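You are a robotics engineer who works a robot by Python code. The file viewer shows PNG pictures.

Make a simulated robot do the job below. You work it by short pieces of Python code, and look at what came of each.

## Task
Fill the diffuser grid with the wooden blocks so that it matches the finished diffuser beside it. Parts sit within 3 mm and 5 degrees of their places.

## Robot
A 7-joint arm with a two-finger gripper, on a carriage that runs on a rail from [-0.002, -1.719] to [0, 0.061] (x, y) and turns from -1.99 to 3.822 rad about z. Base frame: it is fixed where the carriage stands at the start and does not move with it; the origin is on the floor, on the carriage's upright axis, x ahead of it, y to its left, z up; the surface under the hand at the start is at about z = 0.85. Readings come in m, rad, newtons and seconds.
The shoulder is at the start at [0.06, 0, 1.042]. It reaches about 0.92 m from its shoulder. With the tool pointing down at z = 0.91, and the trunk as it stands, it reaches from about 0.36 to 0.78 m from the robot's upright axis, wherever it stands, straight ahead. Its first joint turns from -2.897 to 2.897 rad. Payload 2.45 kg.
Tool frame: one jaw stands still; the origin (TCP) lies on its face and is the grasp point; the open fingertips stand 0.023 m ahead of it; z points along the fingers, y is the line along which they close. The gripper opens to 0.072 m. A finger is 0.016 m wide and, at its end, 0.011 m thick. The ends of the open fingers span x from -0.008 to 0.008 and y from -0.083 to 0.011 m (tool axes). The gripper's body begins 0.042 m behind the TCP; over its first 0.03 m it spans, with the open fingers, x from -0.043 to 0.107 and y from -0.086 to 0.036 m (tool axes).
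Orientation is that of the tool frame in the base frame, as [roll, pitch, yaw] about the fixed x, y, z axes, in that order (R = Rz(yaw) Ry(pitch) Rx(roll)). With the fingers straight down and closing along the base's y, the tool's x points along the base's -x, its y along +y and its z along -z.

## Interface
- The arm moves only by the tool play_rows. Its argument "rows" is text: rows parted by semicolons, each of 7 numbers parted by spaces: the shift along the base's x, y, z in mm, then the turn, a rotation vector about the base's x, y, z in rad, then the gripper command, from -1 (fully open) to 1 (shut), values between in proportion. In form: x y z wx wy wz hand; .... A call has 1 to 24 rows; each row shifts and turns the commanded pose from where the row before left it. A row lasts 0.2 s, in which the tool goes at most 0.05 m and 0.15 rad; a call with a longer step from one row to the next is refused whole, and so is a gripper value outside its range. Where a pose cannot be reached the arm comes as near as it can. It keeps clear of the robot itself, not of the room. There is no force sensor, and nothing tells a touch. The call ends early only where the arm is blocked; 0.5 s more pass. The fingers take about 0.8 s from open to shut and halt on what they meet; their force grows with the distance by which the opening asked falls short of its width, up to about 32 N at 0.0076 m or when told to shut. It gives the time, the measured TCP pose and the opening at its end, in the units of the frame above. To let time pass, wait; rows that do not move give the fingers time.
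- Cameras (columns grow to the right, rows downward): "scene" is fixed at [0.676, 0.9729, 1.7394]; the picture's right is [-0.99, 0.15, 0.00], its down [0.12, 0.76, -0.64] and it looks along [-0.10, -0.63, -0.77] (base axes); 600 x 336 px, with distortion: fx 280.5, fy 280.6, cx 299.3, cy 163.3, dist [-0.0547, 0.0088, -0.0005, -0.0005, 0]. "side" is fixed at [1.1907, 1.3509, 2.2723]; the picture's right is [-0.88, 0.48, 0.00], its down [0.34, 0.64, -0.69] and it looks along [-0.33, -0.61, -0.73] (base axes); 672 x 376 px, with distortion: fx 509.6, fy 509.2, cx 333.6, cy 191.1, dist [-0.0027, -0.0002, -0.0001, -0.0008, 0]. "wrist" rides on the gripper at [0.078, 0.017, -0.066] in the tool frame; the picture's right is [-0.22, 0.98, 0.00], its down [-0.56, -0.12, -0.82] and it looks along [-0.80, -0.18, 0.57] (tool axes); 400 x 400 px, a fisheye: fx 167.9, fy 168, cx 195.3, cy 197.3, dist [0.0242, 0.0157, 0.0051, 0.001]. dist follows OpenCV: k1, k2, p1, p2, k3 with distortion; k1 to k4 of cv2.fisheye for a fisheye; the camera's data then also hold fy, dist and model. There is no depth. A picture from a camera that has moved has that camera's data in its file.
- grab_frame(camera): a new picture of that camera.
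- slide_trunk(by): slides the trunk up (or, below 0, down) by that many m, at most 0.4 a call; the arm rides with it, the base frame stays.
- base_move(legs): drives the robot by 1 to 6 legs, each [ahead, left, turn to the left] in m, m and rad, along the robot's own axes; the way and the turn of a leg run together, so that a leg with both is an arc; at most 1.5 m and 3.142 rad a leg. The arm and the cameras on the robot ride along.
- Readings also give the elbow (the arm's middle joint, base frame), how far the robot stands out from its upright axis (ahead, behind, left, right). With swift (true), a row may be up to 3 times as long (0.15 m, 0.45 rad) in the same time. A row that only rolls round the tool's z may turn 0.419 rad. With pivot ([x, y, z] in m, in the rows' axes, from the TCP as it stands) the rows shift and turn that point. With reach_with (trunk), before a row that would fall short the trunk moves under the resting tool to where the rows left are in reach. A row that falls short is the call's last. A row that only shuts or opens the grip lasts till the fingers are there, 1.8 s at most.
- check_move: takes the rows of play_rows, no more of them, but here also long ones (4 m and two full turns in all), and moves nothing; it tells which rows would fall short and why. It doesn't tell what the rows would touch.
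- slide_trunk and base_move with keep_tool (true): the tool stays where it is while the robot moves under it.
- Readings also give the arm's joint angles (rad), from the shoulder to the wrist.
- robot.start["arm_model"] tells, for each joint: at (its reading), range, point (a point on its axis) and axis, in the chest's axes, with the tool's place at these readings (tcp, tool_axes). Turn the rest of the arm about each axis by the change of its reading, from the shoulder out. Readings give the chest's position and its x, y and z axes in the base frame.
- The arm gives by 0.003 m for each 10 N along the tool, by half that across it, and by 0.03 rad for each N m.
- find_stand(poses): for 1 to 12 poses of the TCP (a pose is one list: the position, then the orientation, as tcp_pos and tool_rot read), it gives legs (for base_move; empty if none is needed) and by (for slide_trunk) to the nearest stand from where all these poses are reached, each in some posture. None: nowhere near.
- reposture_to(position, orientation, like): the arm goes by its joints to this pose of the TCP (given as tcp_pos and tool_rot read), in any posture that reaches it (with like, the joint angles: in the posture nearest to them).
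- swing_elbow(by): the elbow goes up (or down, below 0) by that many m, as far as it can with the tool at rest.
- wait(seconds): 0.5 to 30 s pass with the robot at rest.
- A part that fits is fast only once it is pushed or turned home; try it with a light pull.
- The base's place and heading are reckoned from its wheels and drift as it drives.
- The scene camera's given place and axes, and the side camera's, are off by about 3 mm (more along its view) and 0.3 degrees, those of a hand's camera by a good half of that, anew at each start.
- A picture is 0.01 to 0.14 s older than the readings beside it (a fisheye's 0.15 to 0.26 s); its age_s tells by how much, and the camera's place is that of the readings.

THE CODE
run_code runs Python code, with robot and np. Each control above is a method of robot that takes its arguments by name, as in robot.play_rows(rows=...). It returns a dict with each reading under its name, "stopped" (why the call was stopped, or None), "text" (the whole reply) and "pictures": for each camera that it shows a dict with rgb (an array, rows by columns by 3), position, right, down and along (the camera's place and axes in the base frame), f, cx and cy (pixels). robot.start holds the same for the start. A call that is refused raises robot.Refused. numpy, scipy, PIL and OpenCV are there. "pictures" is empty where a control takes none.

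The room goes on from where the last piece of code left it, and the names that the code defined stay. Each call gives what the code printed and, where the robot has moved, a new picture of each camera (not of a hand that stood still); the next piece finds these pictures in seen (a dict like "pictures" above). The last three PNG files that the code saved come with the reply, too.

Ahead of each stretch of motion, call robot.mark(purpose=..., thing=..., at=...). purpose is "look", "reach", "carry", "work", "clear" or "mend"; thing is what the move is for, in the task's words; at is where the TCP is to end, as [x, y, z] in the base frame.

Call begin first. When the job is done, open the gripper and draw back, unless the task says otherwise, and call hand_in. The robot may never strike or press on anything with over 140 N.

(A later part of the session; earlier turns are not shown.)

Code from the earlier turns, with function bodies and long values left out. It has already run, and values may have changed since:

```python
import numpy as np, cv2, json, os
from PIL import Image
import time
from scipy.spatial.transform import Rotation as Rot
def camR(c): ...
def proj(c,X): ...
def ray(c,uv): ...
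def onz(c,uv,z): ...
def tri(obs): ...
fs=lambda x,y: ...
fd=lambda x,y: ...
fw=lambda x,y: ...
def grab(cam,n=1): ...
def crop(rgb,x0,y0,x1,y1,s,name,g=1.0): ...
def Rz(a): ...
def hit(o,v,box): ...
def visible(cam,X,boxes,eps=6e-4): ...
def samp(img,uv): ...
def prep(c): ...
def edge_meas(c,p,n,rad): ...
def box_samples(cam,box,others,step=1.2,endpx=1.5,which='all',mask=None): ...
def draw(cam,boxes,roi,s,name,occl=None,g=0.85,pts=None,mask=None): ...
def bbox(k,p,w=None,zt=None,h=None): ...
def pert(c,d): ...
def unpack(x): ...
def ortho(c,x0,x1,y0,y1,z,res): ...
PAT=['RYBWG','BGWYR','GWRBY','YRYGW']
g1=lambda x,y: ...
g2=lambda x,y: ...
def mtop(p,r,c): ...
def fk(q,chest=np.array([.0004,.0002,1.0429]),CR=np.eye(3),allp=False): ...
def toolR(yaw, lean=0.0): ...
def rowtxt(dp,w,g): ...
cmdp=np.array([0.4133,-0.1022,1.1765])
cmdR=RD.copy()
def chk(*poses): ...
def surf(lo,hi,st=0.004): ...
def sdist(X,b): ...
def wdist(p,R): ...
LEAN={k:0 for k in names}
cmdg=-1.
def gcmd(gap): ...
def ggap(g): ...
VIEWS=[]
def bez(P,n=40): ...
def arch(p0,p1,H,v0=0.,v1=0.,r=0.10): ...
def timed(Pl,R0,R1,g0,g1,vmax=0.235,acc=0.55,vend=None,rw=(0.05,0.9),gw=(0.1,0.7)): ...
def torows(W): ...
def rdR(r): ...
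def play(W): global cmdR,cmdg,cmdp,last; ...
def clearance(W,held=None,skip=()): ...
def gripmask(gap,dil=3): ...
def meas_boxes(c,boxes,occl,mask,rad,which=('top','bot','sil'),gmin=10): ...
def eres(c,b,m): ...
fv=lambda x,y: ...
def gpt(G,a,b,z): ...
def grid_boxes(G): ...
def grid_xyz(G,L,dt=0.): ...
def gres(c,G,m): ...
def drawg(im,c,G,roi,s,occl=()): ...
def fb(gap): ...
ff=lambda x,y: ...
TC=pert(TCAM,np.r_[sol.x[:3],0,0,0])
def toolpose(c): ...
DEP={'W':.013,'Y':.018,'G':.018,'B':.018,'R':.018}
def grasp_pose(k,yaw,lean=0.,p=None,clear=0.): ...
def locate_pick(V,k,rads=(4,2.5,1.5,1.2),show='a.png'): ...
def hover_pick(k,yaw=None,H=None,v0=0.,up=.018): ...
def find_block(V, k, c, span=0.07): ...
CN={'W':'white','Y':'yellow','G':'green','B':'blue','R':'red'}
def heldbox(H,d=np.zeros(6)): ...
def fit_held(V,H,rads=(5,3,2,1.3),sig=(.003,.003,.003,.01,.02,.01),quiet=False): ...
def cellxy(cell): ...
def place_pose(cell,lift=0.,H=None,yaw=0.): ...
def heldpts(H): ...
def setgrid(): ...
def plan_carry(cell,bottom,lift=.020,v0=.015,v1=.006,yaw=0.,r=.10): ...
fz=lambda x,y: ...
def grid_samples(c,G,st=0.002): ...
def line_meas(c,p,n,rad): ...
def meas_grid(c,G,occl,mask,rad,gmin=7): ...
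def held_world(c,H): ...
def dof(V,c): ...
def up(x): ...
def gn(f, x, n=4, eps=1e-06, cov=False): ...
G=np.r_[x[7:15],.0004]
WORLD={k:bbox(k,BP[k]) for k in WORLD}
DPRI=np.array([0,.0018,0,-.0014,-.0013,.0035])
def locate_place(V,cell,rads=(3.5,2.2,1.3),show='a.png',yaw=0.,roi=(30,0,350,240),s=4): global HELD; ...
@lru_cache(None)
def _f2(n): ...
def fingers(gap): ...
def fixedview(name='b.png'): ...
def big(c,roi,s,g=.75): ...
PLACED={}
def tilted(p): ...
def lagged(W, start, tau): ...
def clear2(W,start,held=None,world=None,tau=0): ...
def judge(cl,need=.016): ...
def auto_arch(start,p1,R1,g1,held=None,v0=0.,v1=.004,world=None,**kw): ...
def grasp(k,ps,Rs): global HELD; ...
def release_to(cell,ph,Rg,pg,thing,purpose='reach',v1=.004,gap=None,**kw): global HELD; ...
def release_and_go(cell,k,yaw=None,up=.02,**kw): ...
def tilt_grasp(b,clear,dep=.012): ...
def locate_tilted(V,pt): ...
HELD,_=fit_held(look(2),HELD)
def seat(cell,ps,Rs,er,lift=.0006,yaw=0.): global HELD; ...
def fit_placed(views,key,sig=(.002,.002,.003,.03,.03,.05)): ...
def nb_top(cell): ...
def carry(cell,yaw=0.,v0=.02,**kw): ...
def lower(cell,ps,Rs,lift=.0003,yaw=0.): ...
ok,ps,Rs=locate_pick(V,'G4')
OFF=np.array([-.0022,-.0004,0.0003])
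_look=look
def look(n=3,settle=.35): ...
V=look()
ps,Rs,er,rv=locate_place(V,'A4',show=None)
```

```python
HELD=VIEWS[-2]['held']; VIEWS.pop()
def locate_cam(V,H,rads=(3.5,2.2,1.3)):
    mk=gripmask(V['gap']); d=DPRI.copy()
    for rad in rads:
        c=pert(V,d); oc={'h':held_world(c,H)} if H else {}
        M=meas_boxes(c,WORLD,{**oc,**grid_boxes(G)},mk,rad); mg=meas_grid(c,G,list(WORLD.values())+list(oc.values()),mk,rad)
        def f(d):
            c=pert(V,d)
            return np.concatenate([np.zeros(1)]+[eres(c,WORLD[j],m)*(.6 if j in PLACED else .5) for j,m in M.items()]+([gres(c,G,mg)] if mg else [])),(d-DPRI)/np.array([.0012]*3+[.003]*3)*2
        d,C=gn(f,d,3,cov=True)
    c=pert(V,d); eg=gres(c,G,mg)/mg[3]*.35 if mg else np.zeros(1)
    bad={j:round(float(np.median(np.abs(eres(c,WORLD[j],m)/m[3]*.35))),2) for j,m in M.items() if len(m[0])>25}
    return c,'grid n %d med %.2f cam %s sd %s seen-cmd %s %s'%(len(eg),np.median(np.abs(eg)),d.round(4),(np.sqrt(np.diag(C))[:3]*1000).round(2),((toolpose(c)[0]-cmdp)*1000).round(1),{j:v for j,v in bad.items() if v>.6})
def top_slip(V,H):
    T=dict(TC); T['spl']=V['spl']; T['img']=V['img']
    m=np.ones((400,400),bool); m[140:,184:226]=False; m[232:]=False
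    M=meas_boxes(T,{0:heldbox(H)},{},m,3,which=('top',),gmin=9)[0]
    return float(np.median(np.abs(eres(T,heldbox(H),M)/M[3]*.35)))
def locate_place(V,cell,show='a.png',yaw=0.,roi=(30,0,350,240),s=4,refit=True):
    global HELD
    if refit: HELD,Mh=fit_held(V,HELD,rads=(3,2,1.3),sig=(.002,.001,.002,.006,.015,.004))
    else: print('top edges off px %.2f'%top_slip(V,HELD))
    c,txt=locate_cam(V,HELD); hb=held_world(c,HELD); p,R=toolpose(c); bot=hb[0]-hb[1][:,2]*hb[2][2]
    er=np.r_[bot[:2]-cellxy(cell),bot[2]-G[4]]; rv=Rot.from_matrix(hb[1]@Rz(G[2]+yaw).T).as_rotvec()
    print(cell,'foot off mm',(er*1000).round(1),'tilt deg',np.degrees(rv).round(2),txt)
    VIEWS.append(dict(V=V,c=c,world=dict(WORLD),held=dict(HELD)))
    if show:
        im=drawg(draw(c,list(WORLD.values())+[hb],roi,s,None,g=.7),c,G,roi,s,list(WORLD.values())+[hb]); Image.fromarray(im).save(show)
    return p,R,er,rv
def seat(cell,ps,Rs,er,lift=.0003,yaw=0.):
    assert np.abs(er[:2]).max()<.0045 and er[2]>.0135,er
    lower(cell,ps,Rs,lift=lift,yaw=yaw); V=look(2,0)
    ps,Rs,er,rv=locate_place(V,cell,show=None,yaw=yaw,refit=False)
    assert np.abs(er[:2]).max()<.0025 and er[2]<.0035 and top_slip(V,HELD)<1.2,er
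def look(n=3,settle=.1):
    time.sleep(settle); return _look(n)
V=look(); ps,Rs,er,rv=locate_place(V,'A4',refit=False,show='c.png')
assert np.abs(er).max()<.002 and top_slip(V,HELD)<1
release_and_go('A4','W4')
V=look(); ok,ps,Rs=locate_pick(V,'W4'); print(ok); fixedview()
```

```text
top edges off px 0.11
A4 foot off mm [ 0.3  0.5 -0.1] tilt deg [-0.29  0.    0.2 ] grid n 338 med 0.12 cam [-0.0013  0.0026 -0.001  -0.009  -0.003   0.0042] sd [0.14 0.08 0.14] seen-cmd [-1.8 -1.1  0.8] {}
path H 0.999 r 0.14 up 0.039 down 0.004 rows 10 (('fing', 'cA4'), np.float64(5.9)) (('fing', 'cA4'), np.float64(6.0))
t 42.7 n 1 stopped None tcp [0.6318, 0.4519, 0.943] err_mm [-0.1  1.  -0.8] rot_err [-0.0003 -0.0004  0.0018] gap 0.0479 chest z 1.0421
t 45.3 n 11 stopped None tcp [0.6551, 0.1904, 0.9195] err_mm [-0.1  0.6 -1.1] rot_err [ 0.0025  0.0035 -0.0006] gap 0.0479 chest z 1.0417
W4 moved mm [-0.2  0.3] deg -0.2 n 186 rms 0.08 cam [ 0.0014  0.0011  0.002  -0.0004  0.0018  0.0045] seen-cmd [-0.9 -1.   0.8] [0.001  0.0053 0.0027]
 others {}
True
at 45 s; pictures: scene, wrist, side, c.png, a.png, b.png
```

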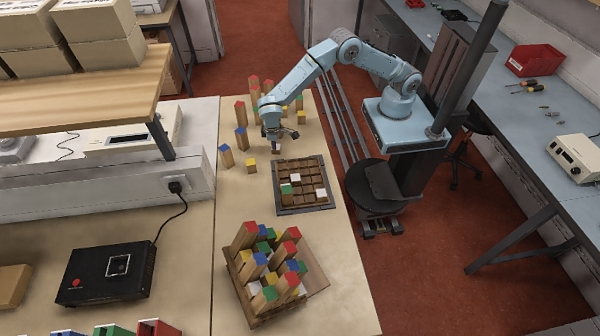

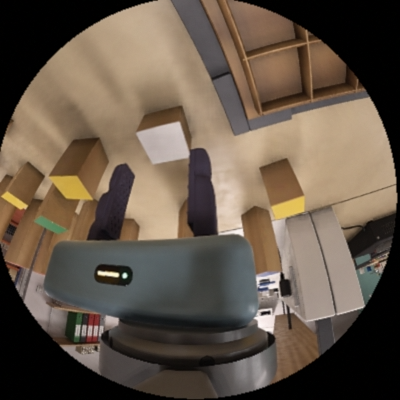

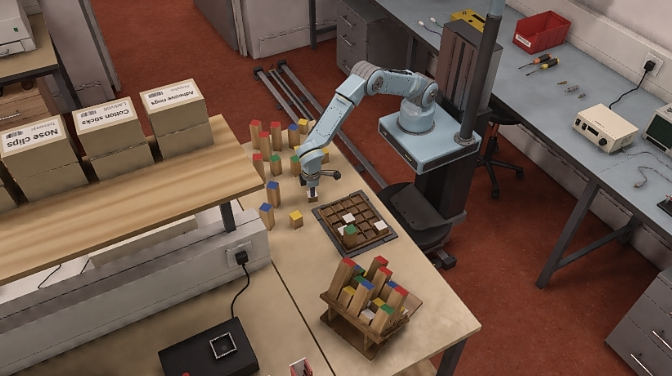

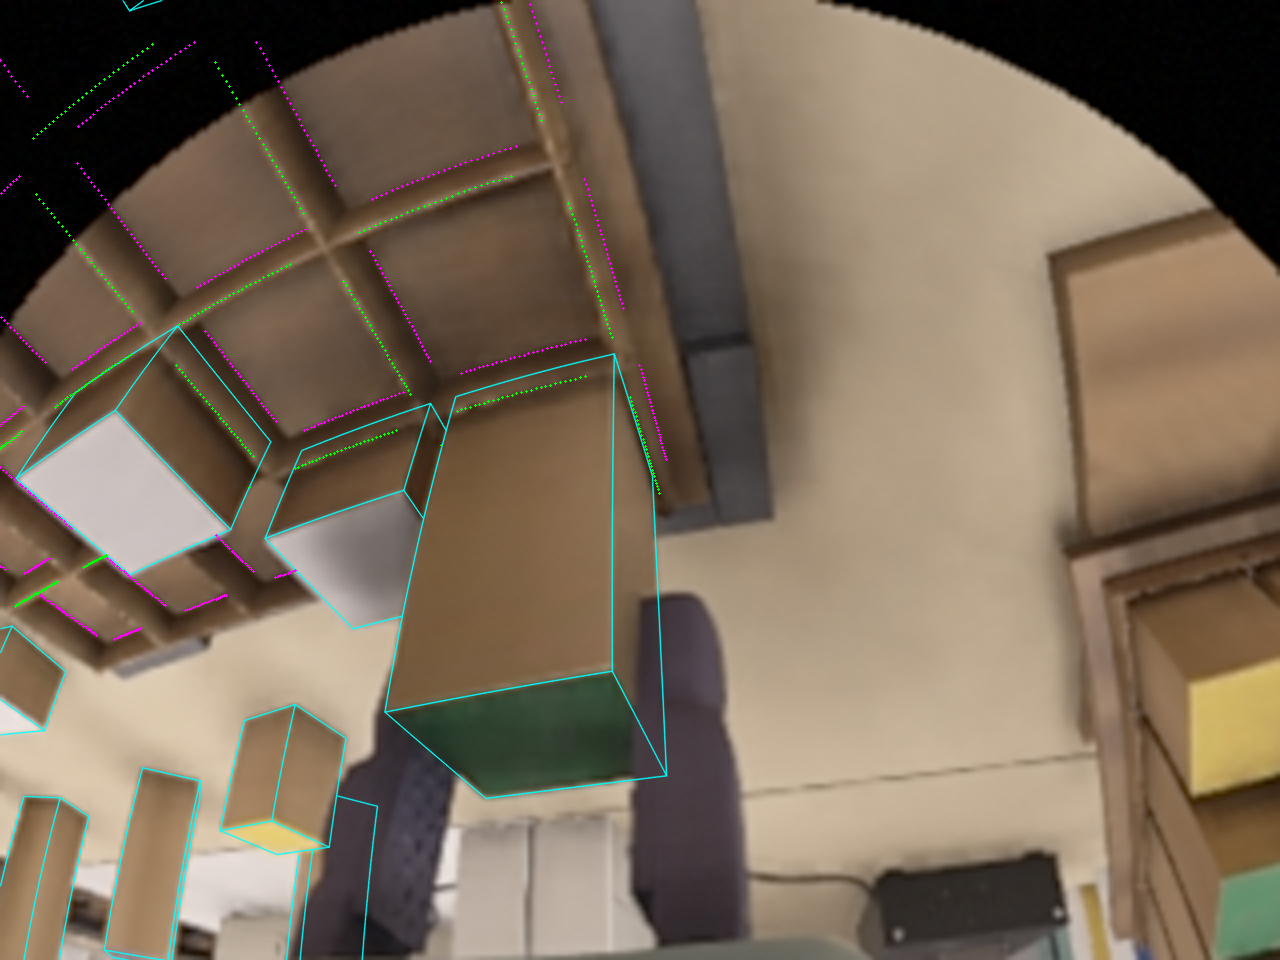

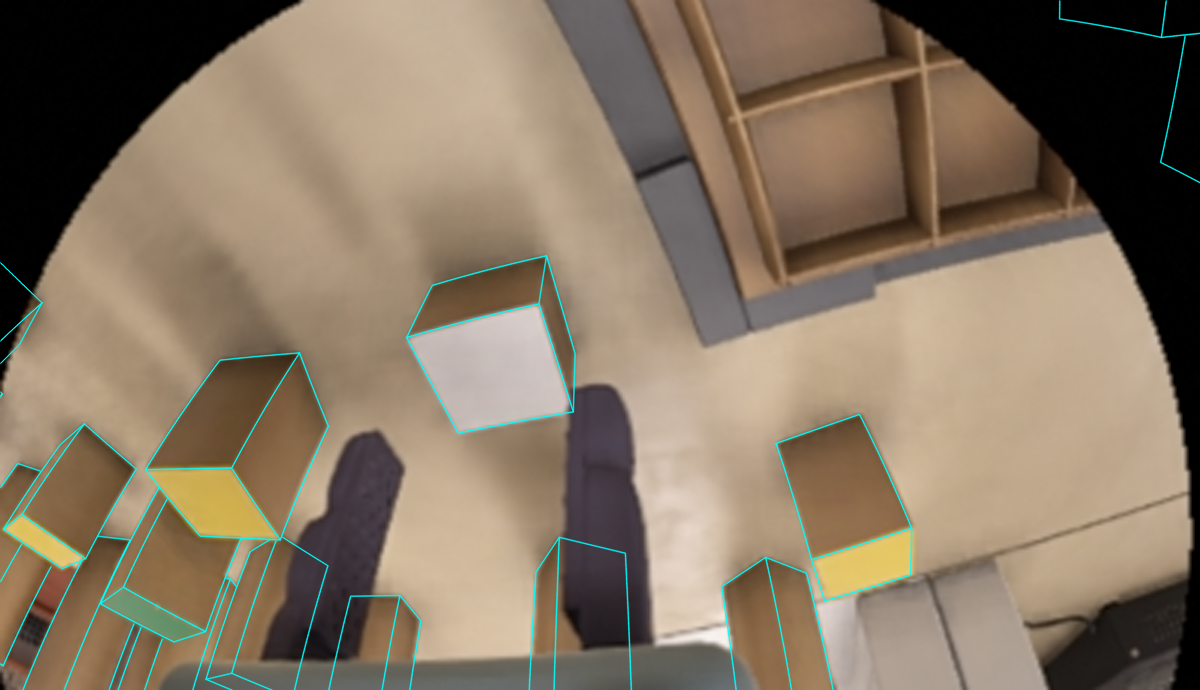

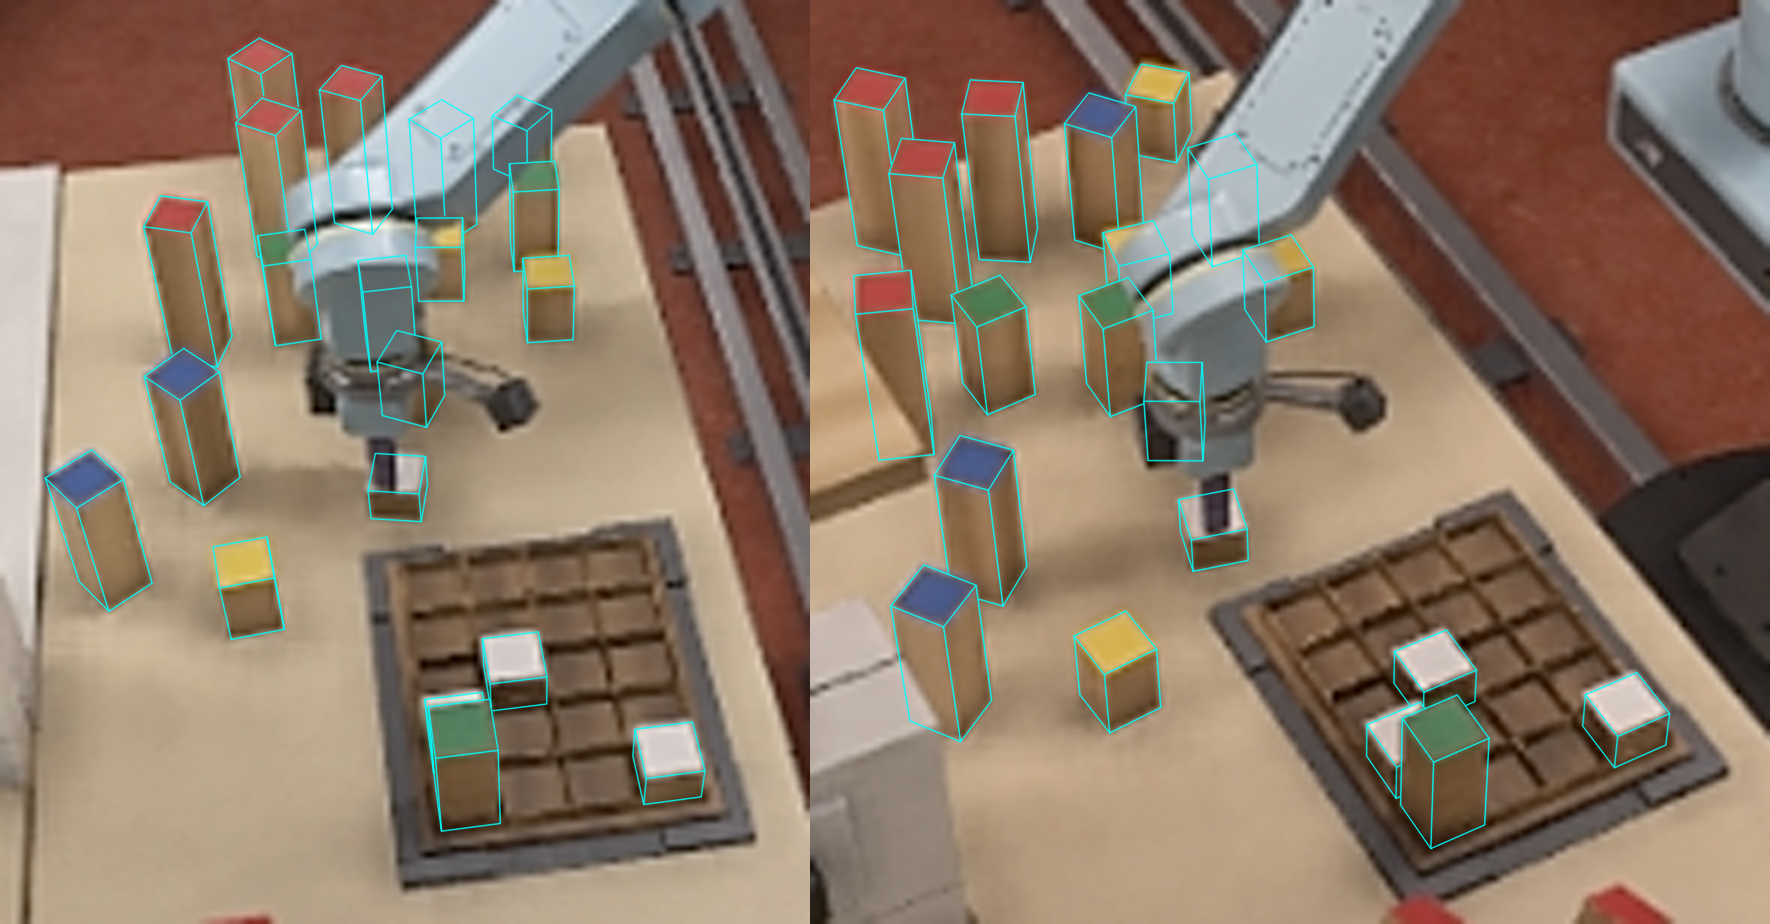

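```python
def cycle(k,cell,nxt,nyaw=None,pyaw=0.,**kw):
    global ok,ps,Rs,V
    assert ok
    grasp(k,ps,Rs); carry(cell,yaw=pyaw,**kw); V=look(); p,R,er,rv=locate_place(V,cell,show='c.png',yaw=pyaw,s=3)
    assert not V['changing'] and np.abs(er[:2]).max()<.005 and np.abs(rv).max()<.04
    if er[2]>.05:
        lower(cell,p,R,lift=.018,yaw=pyaw); V=look(); p,R,er,rv=locate_place(V,cell,show=None,yaw=pyaw,refit=False)
        assert top_slip(V,HELD)<1
    seat(cell,p,R,er,yaw=pyaw)
    if nxt:
        release_and_go(cell,nxt,yaw=nyaw); V=look(); ok,ps,Rs=locate_pick(V,nxt); print(ok); fixedview()
cycle('W4','C1','Y5')
```

```text
t 46.8 n 5 stopped None tcp [0.6543, 0.1866, 0.8868] err_mm [ 1.6  0.6 -0.2] rot_err [ 0.0024 -0.0002  0.0019] gap 0.0347 chest z 1.0417
held shift mm [ 0.9 -0.2 -1.7] rot [ 0.0001  0.0002 -0.0008] n 184 rms 0.10
path H 0.956 r 0.14 up 0.020 down 0.004 rows 7 (('held', 'cB2'), np.float64(16.1)) (('held', 'cB2'), np.float64(16.1))
t 48.7 n 7 stopped None tcp [0.5533, 0.3268, 0.9435] err_mm [ 0.2  1.  -0.2] rot_err [0.0025 0.0062 0.0011] gap 0.0347 chest z 1.0417
held shift mm [ 0.3  0.4 -0.3] rot [-0.0041 -0.0025  0.0004] n 160 rms 0.10
C1 foot off mm [ 0.3 -0.5 41.9] tilt deg [0.2  0.2  0.17] grid n 566 med 0.10 cam [-0.0002  0.0011 -0.0011 -0.0014 -0.0013  0.0037] sd [0.1  0.08 0.09] seen-cmd [-1.4 -1.4 -1.2] {}
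t 50.1 n 6 stopped None tcp [0.5527, 0.3261, 0.9023] err_mm [-0.  -0.4  0.2] rot_err [0.006  0.0006 0.002 ] gap 0.0347 chest z 1.0417
top edges off px 0.10
C1 foot off mm [-0.2  0.6  1.7] tilt deg [ 0.17 -0.29  0.23] grid n 508 med 0.15 cam [-0.0002  0.0016 -0.0002 -0.002   0.0006  0.0053] sd [0.06 0.06 0.07] seen-cmd [-1.9 -0.9  0.3] {}
path H 0.957 r 0.14 up 0.025 down 0.004 rows 8 (('fing', 'cC1'), np.float64(4.7)) (('fing', 'cC1'), np.float64(4.7))
t 50.6 n 1 stopped None tcp [0.5527, 0.3264, 0.9023] err_mm [-0.  -0.1  0.2] rot_err [-0.0042 -0.0004  0.0029] gap 0.0481 chest z 1.0416
t 52.9 n 9 stopped None tcp [0.7517, 0.2779, 0.9441] err_mm [ 0.5  1.3 -0.4] rot_err [-0.0034 -0.001   0.0028] gap 0.0481 chest z 1.0417
Y5 moved mm [0.7 0.6] deg 0.3 n 196 rms 0.11 cam [ 0.0006  0.0012  0.0003 -0.0024 -0.0008  0.0022] seen-cmd [-0.9 -1.1 -0.4] [-0.0041  0.0019  0.0052]
 others {}
True
at 53 s; pictures: scene, wrist, side, c.png, a.png, b.png
```

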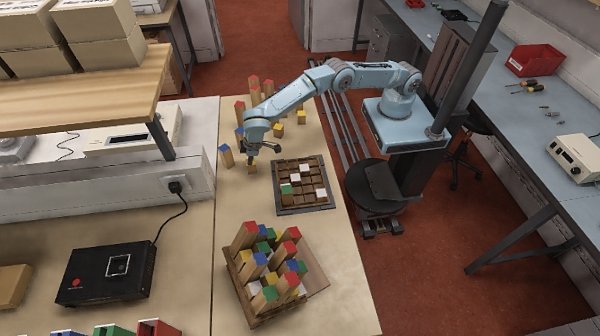

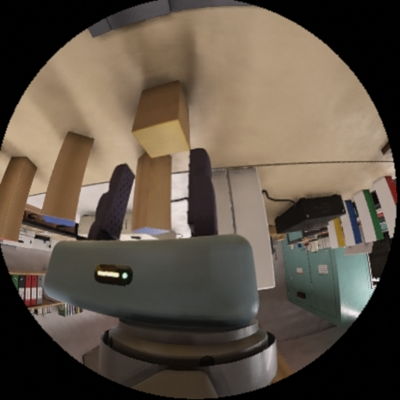

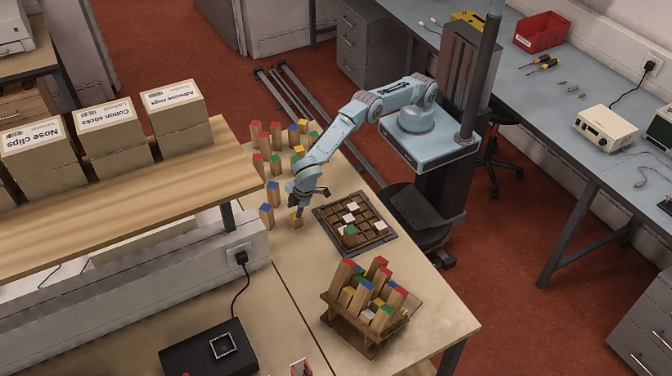

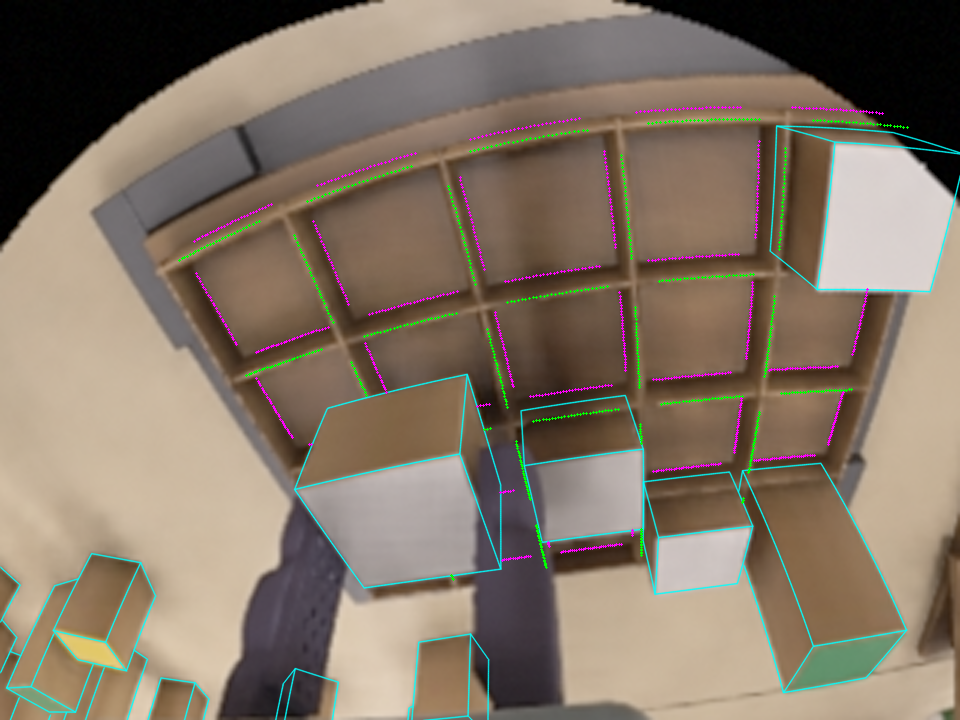

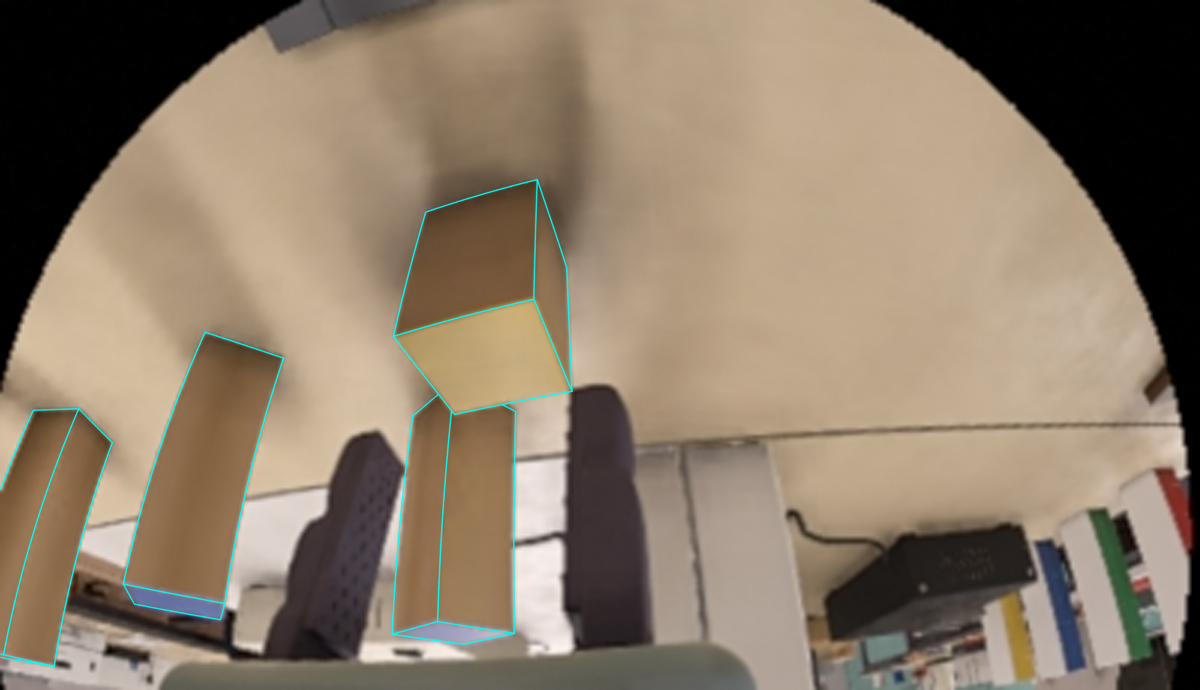

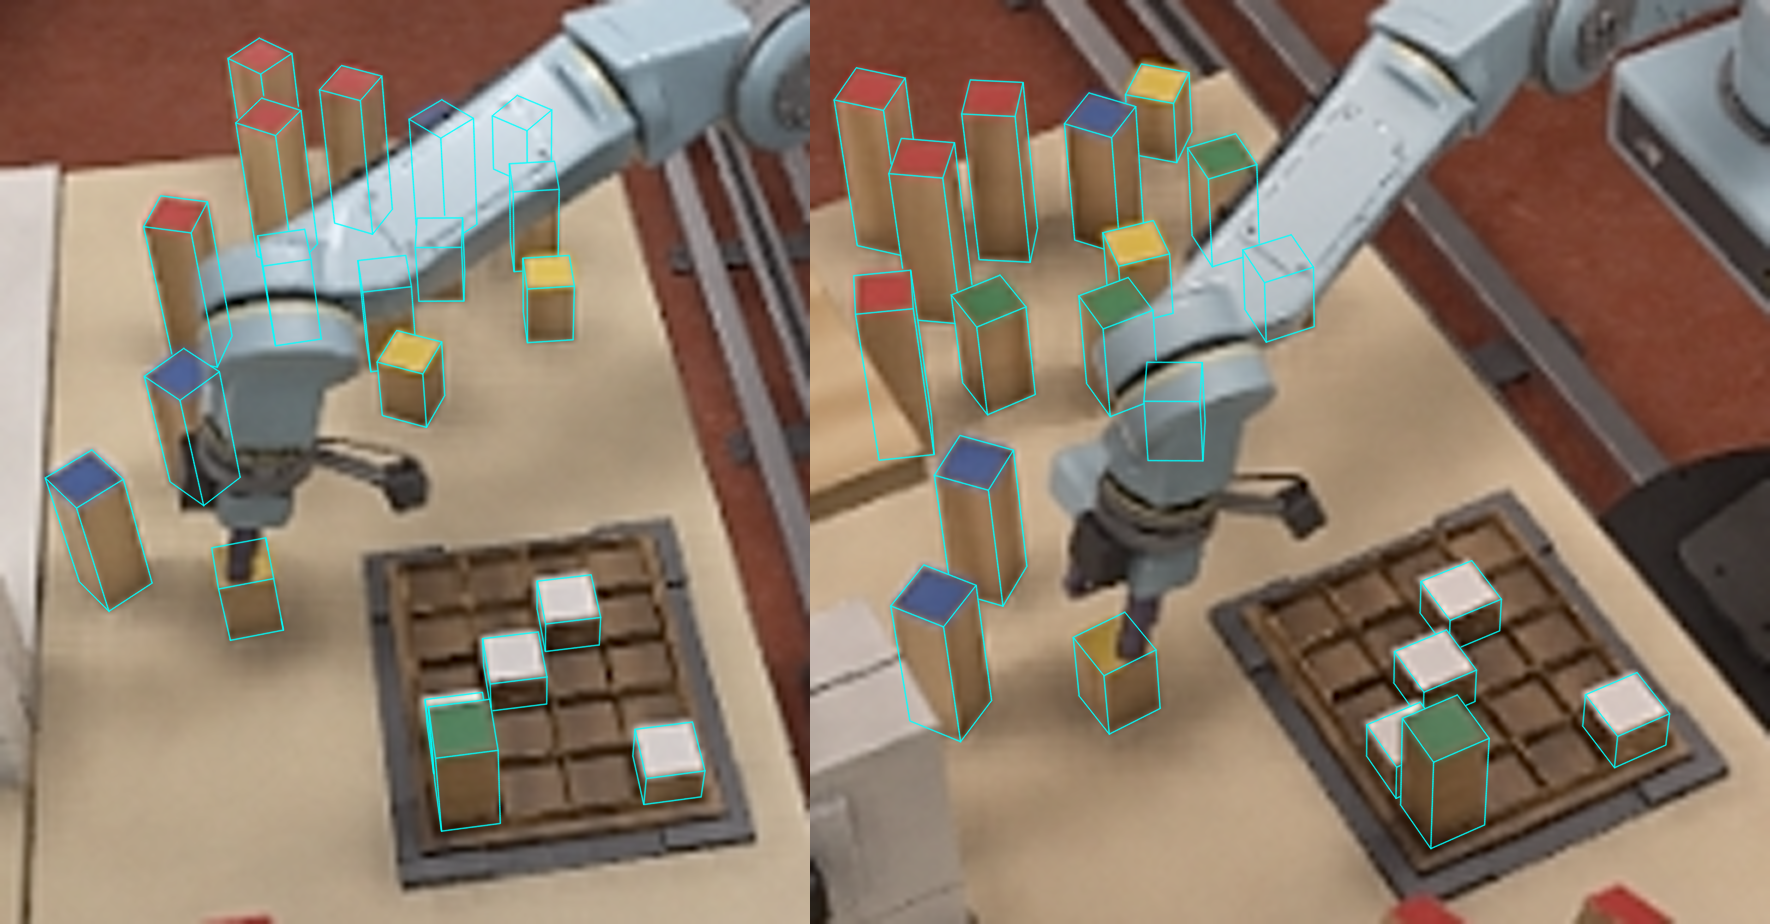

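```python
for k in 'YGBR': DEP[k]=.017
cycle('Y5','A1','Y3')
```

```text
t 54.5 n 5 stopped None tcp [0.7514, 0.2745, 0.9084] err_mm [0.5 1.4 0.1] rot_err [ 0.0034 -0.0001  0.0017] gap 0.0350 chest z 1.0417
held shift mm [-0.5 -0.4 -0.7] rot [-0.0051  0.0055  0.0003] n 202 rms 0.15
path H 0.976 r 0.14 up 0.020 down 0.004 rows 6 (('held', 'cB2'), np.float64(16.1)) (('held', 'cB2'), np.float64(16.1))
t 56.1 n 6 stopped None tcp [0.6281, 0.3255, 0.9641] err_mm [-2.4 -0.6 -0.4] rot_err [ 0.0025 -0.0012 -0.0015] gap 0.0350 chest z 1.0436
held shift mm [0.2 0.3 0.2] rot [ 0.0037 -0.0131  0.0006] n 177 rms 0.23
A1 foot off mm [-0.4 -0.5 42.7] tilt deg [-0.29 -0.96 -0.04] grid n 300 med 0.18 cam [ 0.0009  0.0023 -0.0004 -0.0046 -0.004   0.0035] sd [0.11 0.07 0.09] seen-cmd [-3.1 -1.1  0.1] {}
t 57.5 n 6 stopped None tcp [0.6316, 0.327, 0.9228] err_mm [-0.3  0.6  0.6] rot_err [-0.0004 -0.0009 -0.0027] gap 0.0350 chest z 1.0436
top edges off px 0.23
A1 foot off mm [0.6 0.7 1.2] tilt deg [-0.13 -0.04 -0.  ] grid n 274 med 0.30 cam [-0.0009  0.0024  0.0003 -0.0046 -0.0036  0.0046] sd [0.07 0.05 0.06] seen-cmd [-2.5 -0.2  1. ] {'cA4': 0.66}
path H 0.986 r 0.14 up 0.029 down 0.004 rows 11 (('fing', 'cA1'), np.float64(4.5)) (('fing', 'cA1'), np.float64(4.7))
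t 58.1 n 1 stopped None tcp [0.6315, 0.3272, 0.922] err_mm [-0.4  0.8 -0.2] rot_err [-0.0004 -0.0029 -0.0007] gap 0.0478 chest z 1.0435
t 60.9 n 12 stopped None tcp [0.5174, 0.0241, 0.9465] err_mm [-0.9 -0.9  0.8] rot_err [0.0026 0.0009 0.001 ] gap 0.0478 chest z 1.0436
Y3 moved mm [-0.1 -0. ] deg -0.3 n 159 rms 0.08 cam [0.0016 0.0004 0.0019 0.0016 0.0006 0.0041] seen-cmd [ 0.2 -2.1  3.3] [0.0027 0.0021 0.0054]
 others {}
True
at 61 s; pictures: scene, wrist, side, c.png, a.png, b.png
```

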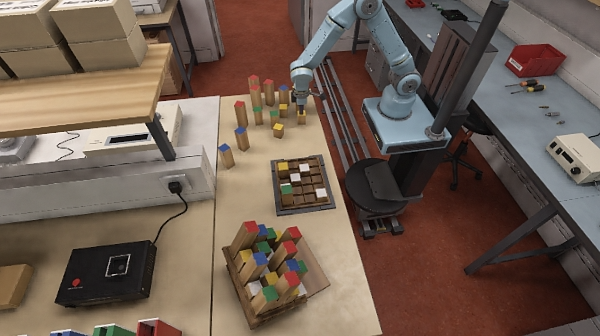

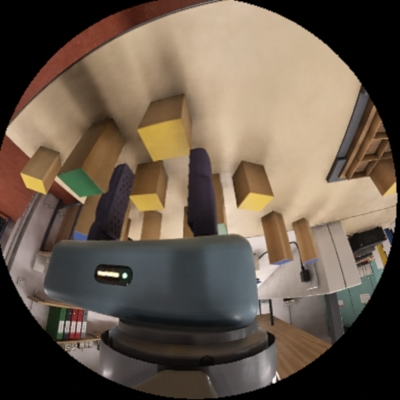

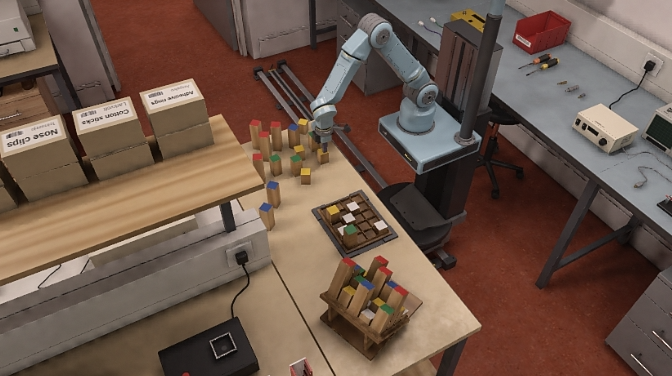

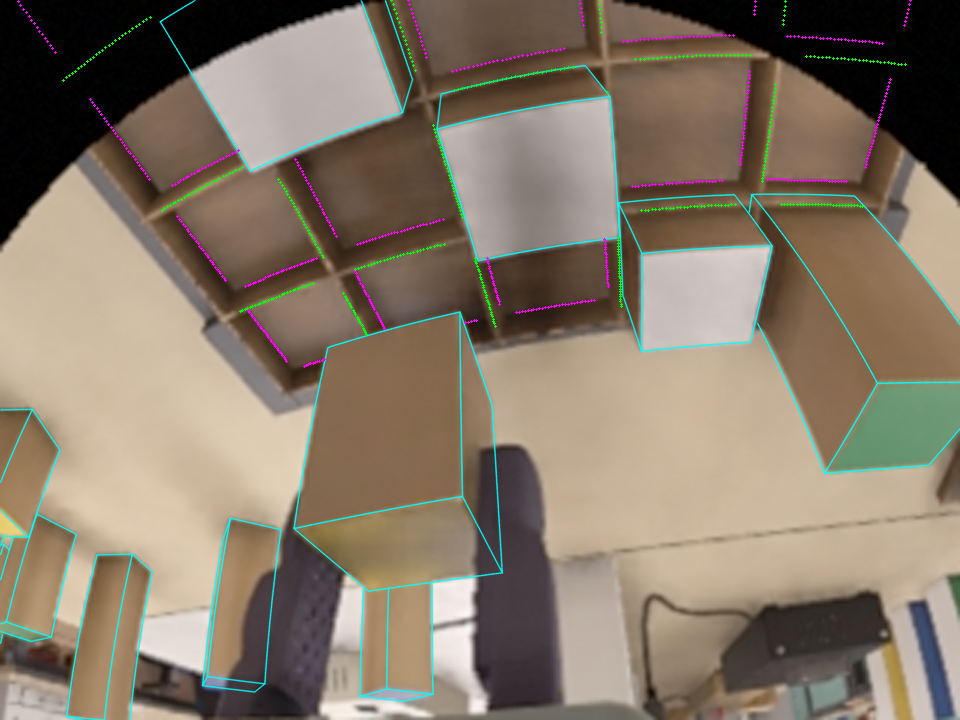

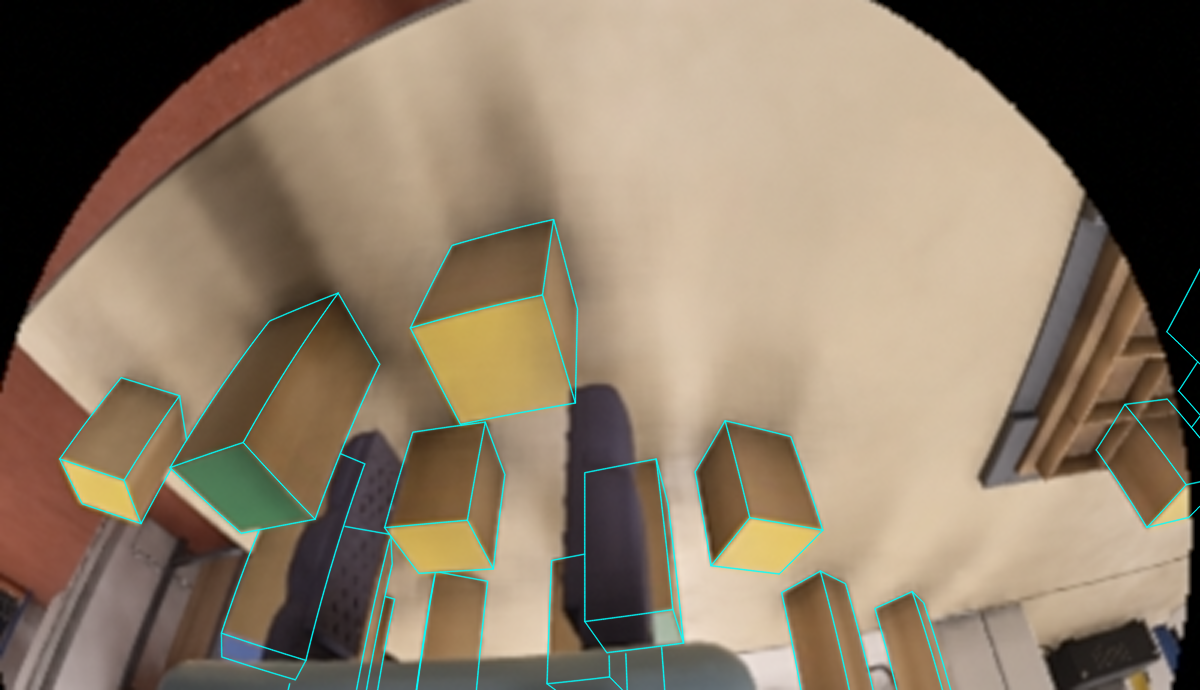

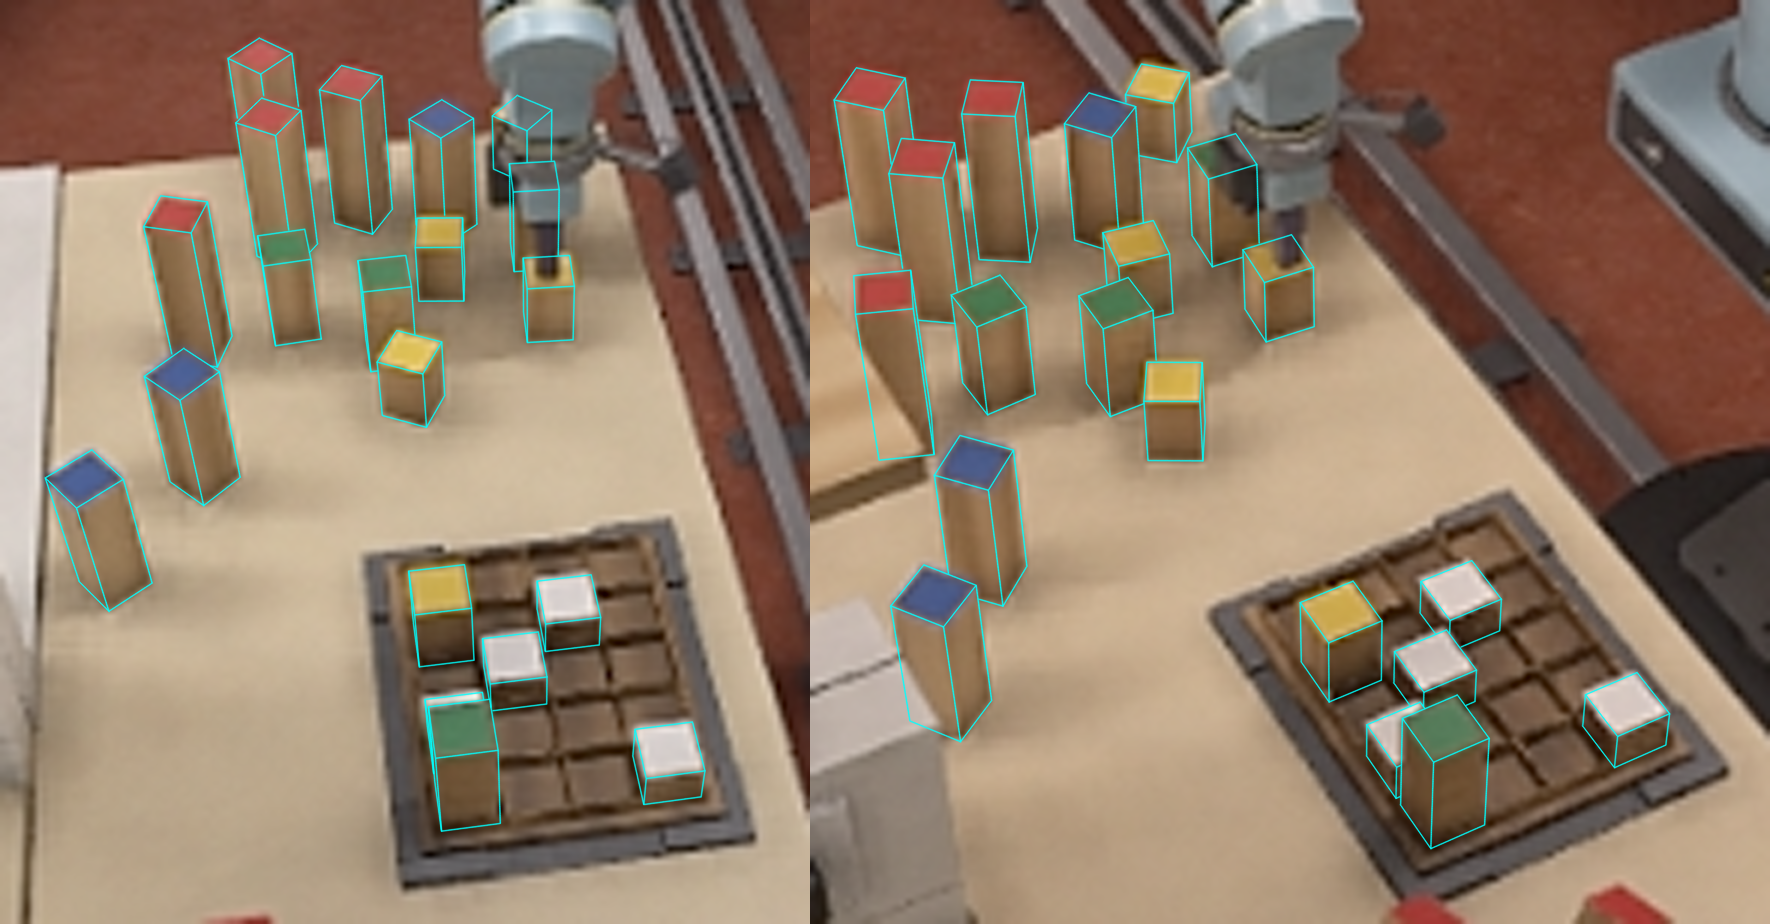

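```python
NOM={k:WORLD[k] for k in PLACED}
def refine_placed(views=None,quiet=True):
    for key in PLACED:
        if key not in NOM: NOM[key]=WORLD[key]
        b0=NOM[key]; d=np.zeros(3); bx=lambda d:(b0[0]+[d[0],d[1],0],Rz(d[2])@b0[1],b0[2]); Ms=[]
        for v in (views or VIEWS)[-8:]:
            if key not in v['world'] or not v['held']: continue
            oc={j:b for j,b in v['world'].items() if j!=key and j in PLACED}; oc.update(grid_boxes(G)); oc['h']=held_world(v['c'],v['held'])
            m=meas_boxes(v['c'],{0:WORLD[key]},oc,gripmask(v['V']['gap']),1.6,which=('top','sil')).get(0)
            if m: Ms.append((v['c'],m))
        if not Ms: continue
        d=gn(lambda d:(np.concatenate([eres(c,bx(d),m)*.5 for c,m in Ms]),d/np.array([.0005,.0005,.012])*2),d,3); WORLD[key]=bx(d)
        if not quiet: print(key,(d[:2]*1000).round(1),np.degrees(d[2]).round(1),end='; ')
refine_placed(quiet=False)
_lower=lower
def lower(cell,ps,Rs,lift=.0003,yaw=0.):
    return _lower(cell,ps+(np.array([0,.0004,0]) if lift>.005 or not TWO else 0),Rs,lift,yaw)
TWO=False
_grasp=grasp
def grasp(k,ps,Rs):
    ps=ps.copy(); ps[2]=cmdp[2]+.5*(ps[2]-cmdp[2]); return _grasp(k,ps,Rs)
def cycle(k,cell,nxt,nyaw=None,pyaw=0.,**kw):
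    global ok,ps,Rs,V,TWO
    assert ok
    grasp(k,ps,Rs); carry(cell,yaw=pyaw,**kw); V=look(); p,R,er,rv=locate_place(V,cell,show='c.png',yaw=pyaw,s=3); TWO=False
    assert not V['changing'] and np.abs(er[:2]).max()<.005 and np.abs(rv).max()<.04
    if er[2]>.05:
        lower(cell,p,R,lift=.018,yaw=pyaw); TWO=True; V=look(); p,R,er,rv=locate_place(V,cell,show=None,yaw=pyaw,refit=False)
        assert top_slip(V,HELD)<1
    seat(cell,p,R,er,yaw=pyaw)
    if nxt:
        release_and_go(cell,nxt,yaw=nyaw); V=look(); ok,ps,Rs=locate_pick(V,nxt); print(ok); fixedview(); refine_placed()
cycle('Y3','B3','Y1')
```

```text
cD4 [ 0.3 -0.3] 0.1; cB2 [ 0.1 -0.1] -0.1; cA3 [ 0.1 -0.2] 0.2; cA4 [-0.1  0.4] 0.5; cC1 [ 0.5 -0. ] -0.1; t 62.4 n 5 stopped None tcp [0.5173, 0.0227, 0.9063] err_mm [ 1.7  0.8 -1. ] rot_err [-0.0041 -0.0014 -0.0017] gap 0.0349 chest z 1.0436
held shift mm [-0.1 -0.1 -2.8] rot [-0.0041 -0.0079 -0.0121] n 174 rms 0.11
path H 1.026 r 0.14 up 0.020 down 0.004 rows 13 (('held', 'cA4'), np.float64(16.2)) (('held', 'cA4'), np.float64(16.2))
t 65.4 n 13 stopped None tcp [0.5948, 0.4091, 1.0138] err_mm [ 1.1  1.1 -0.1] rot_err [-0.0005  0.0011  0.0034] gap 0.0349 chest z 1.0436
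held shift mm [-0.   0.2  0.3] rot [ 0.0019  0.0018 -0.0004] n 188 rms 0.18
B3 foot off mm [ 0.1 -0.7 93.2] tilt deg [-0.44  0.24  0.39] grid n 485 med 0.11 cam [-0.0009  0.0007  0.0011 -0.0025 -0.0012  0.0048] sd [0.21 0.12 0.14] seen-cmd [-2.  -0.9  0.3] {}
t 66.9 n 5 stopped None tcp [0.5928, 0.4091, 0.9394] err_mm [-0.7  1.2  0.5] rot_err [0.0001 0.0022 0.0021] gap 0.0349 chest z 1.0414
top edges off px 0.14
B3 foot off mm [ 0.5 -0.1 17.2] tilt deg [ 0.16  0.04 -0.15] grid n 463 med 0.14 cam [ 0.0008  0.002  -0.0016 -0.0015 -0.0015  0.0041] sd [0.1  0.07 0.08] seen-cmd [-1.5 -0.8 -0.4] {}
t 68.0 n 4 stopped None tcp [0.5933, 0.4088, 0.9218] err_mm [ 0.4  0.6 -0.1] rot_err [ 0.0028  0.003  -0.0005] gap 0.0349 chest z 1.0415
top edges off px 0.17
B3 foot off mm [-0.3  0.2  1.9] tilt deg [ 0.14  0.05 -0.11] grid n 424 med 0.16 cam [-0.0008  0.002   0.0009 -0.0032 -0.0008  0.0033] sd [0.1  0.06 0.08] seen-cmd [-1.7 -0.8  1.3] {}
path H 0.996 r 0.14 up 0.029 down 0.004 rows 17 (('fing', 'cA4'), np.float64(16.4)) (('fing', 'cB3'), np.float64(4.2))
t 68.5 n 1 stopped None tcp [0.5931, 0.409, 0.9218] err_mm [ 0.2  0.8 -0.1] rot_err [ 0.0018  0.004  -0.0005] gap 0.0479 chest z 1.0414
t 72.5 n 18 stopped None tcp [0.5232, -0.1839, 0.9452] err_mm [ 0.3  0.5 -0.5] rot_err [0.0011 0.0003 0.0019] gap 0.0479 chest z 1.0414
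Y1 moved mm [-0.4 -0.1] deg -2.7 n 168 rms 0.07 cam [ 0.0024 -0.0004  0.0005 -0.0032 -0.0007 -0.0002] seen-cmd [-1.8 -1.8 -0.1] [-0.0017  0.0022 -0.0002]
 others {}
True
at 73 s; pictures: scene, wrist, side, c.png, a.png, b.png
```

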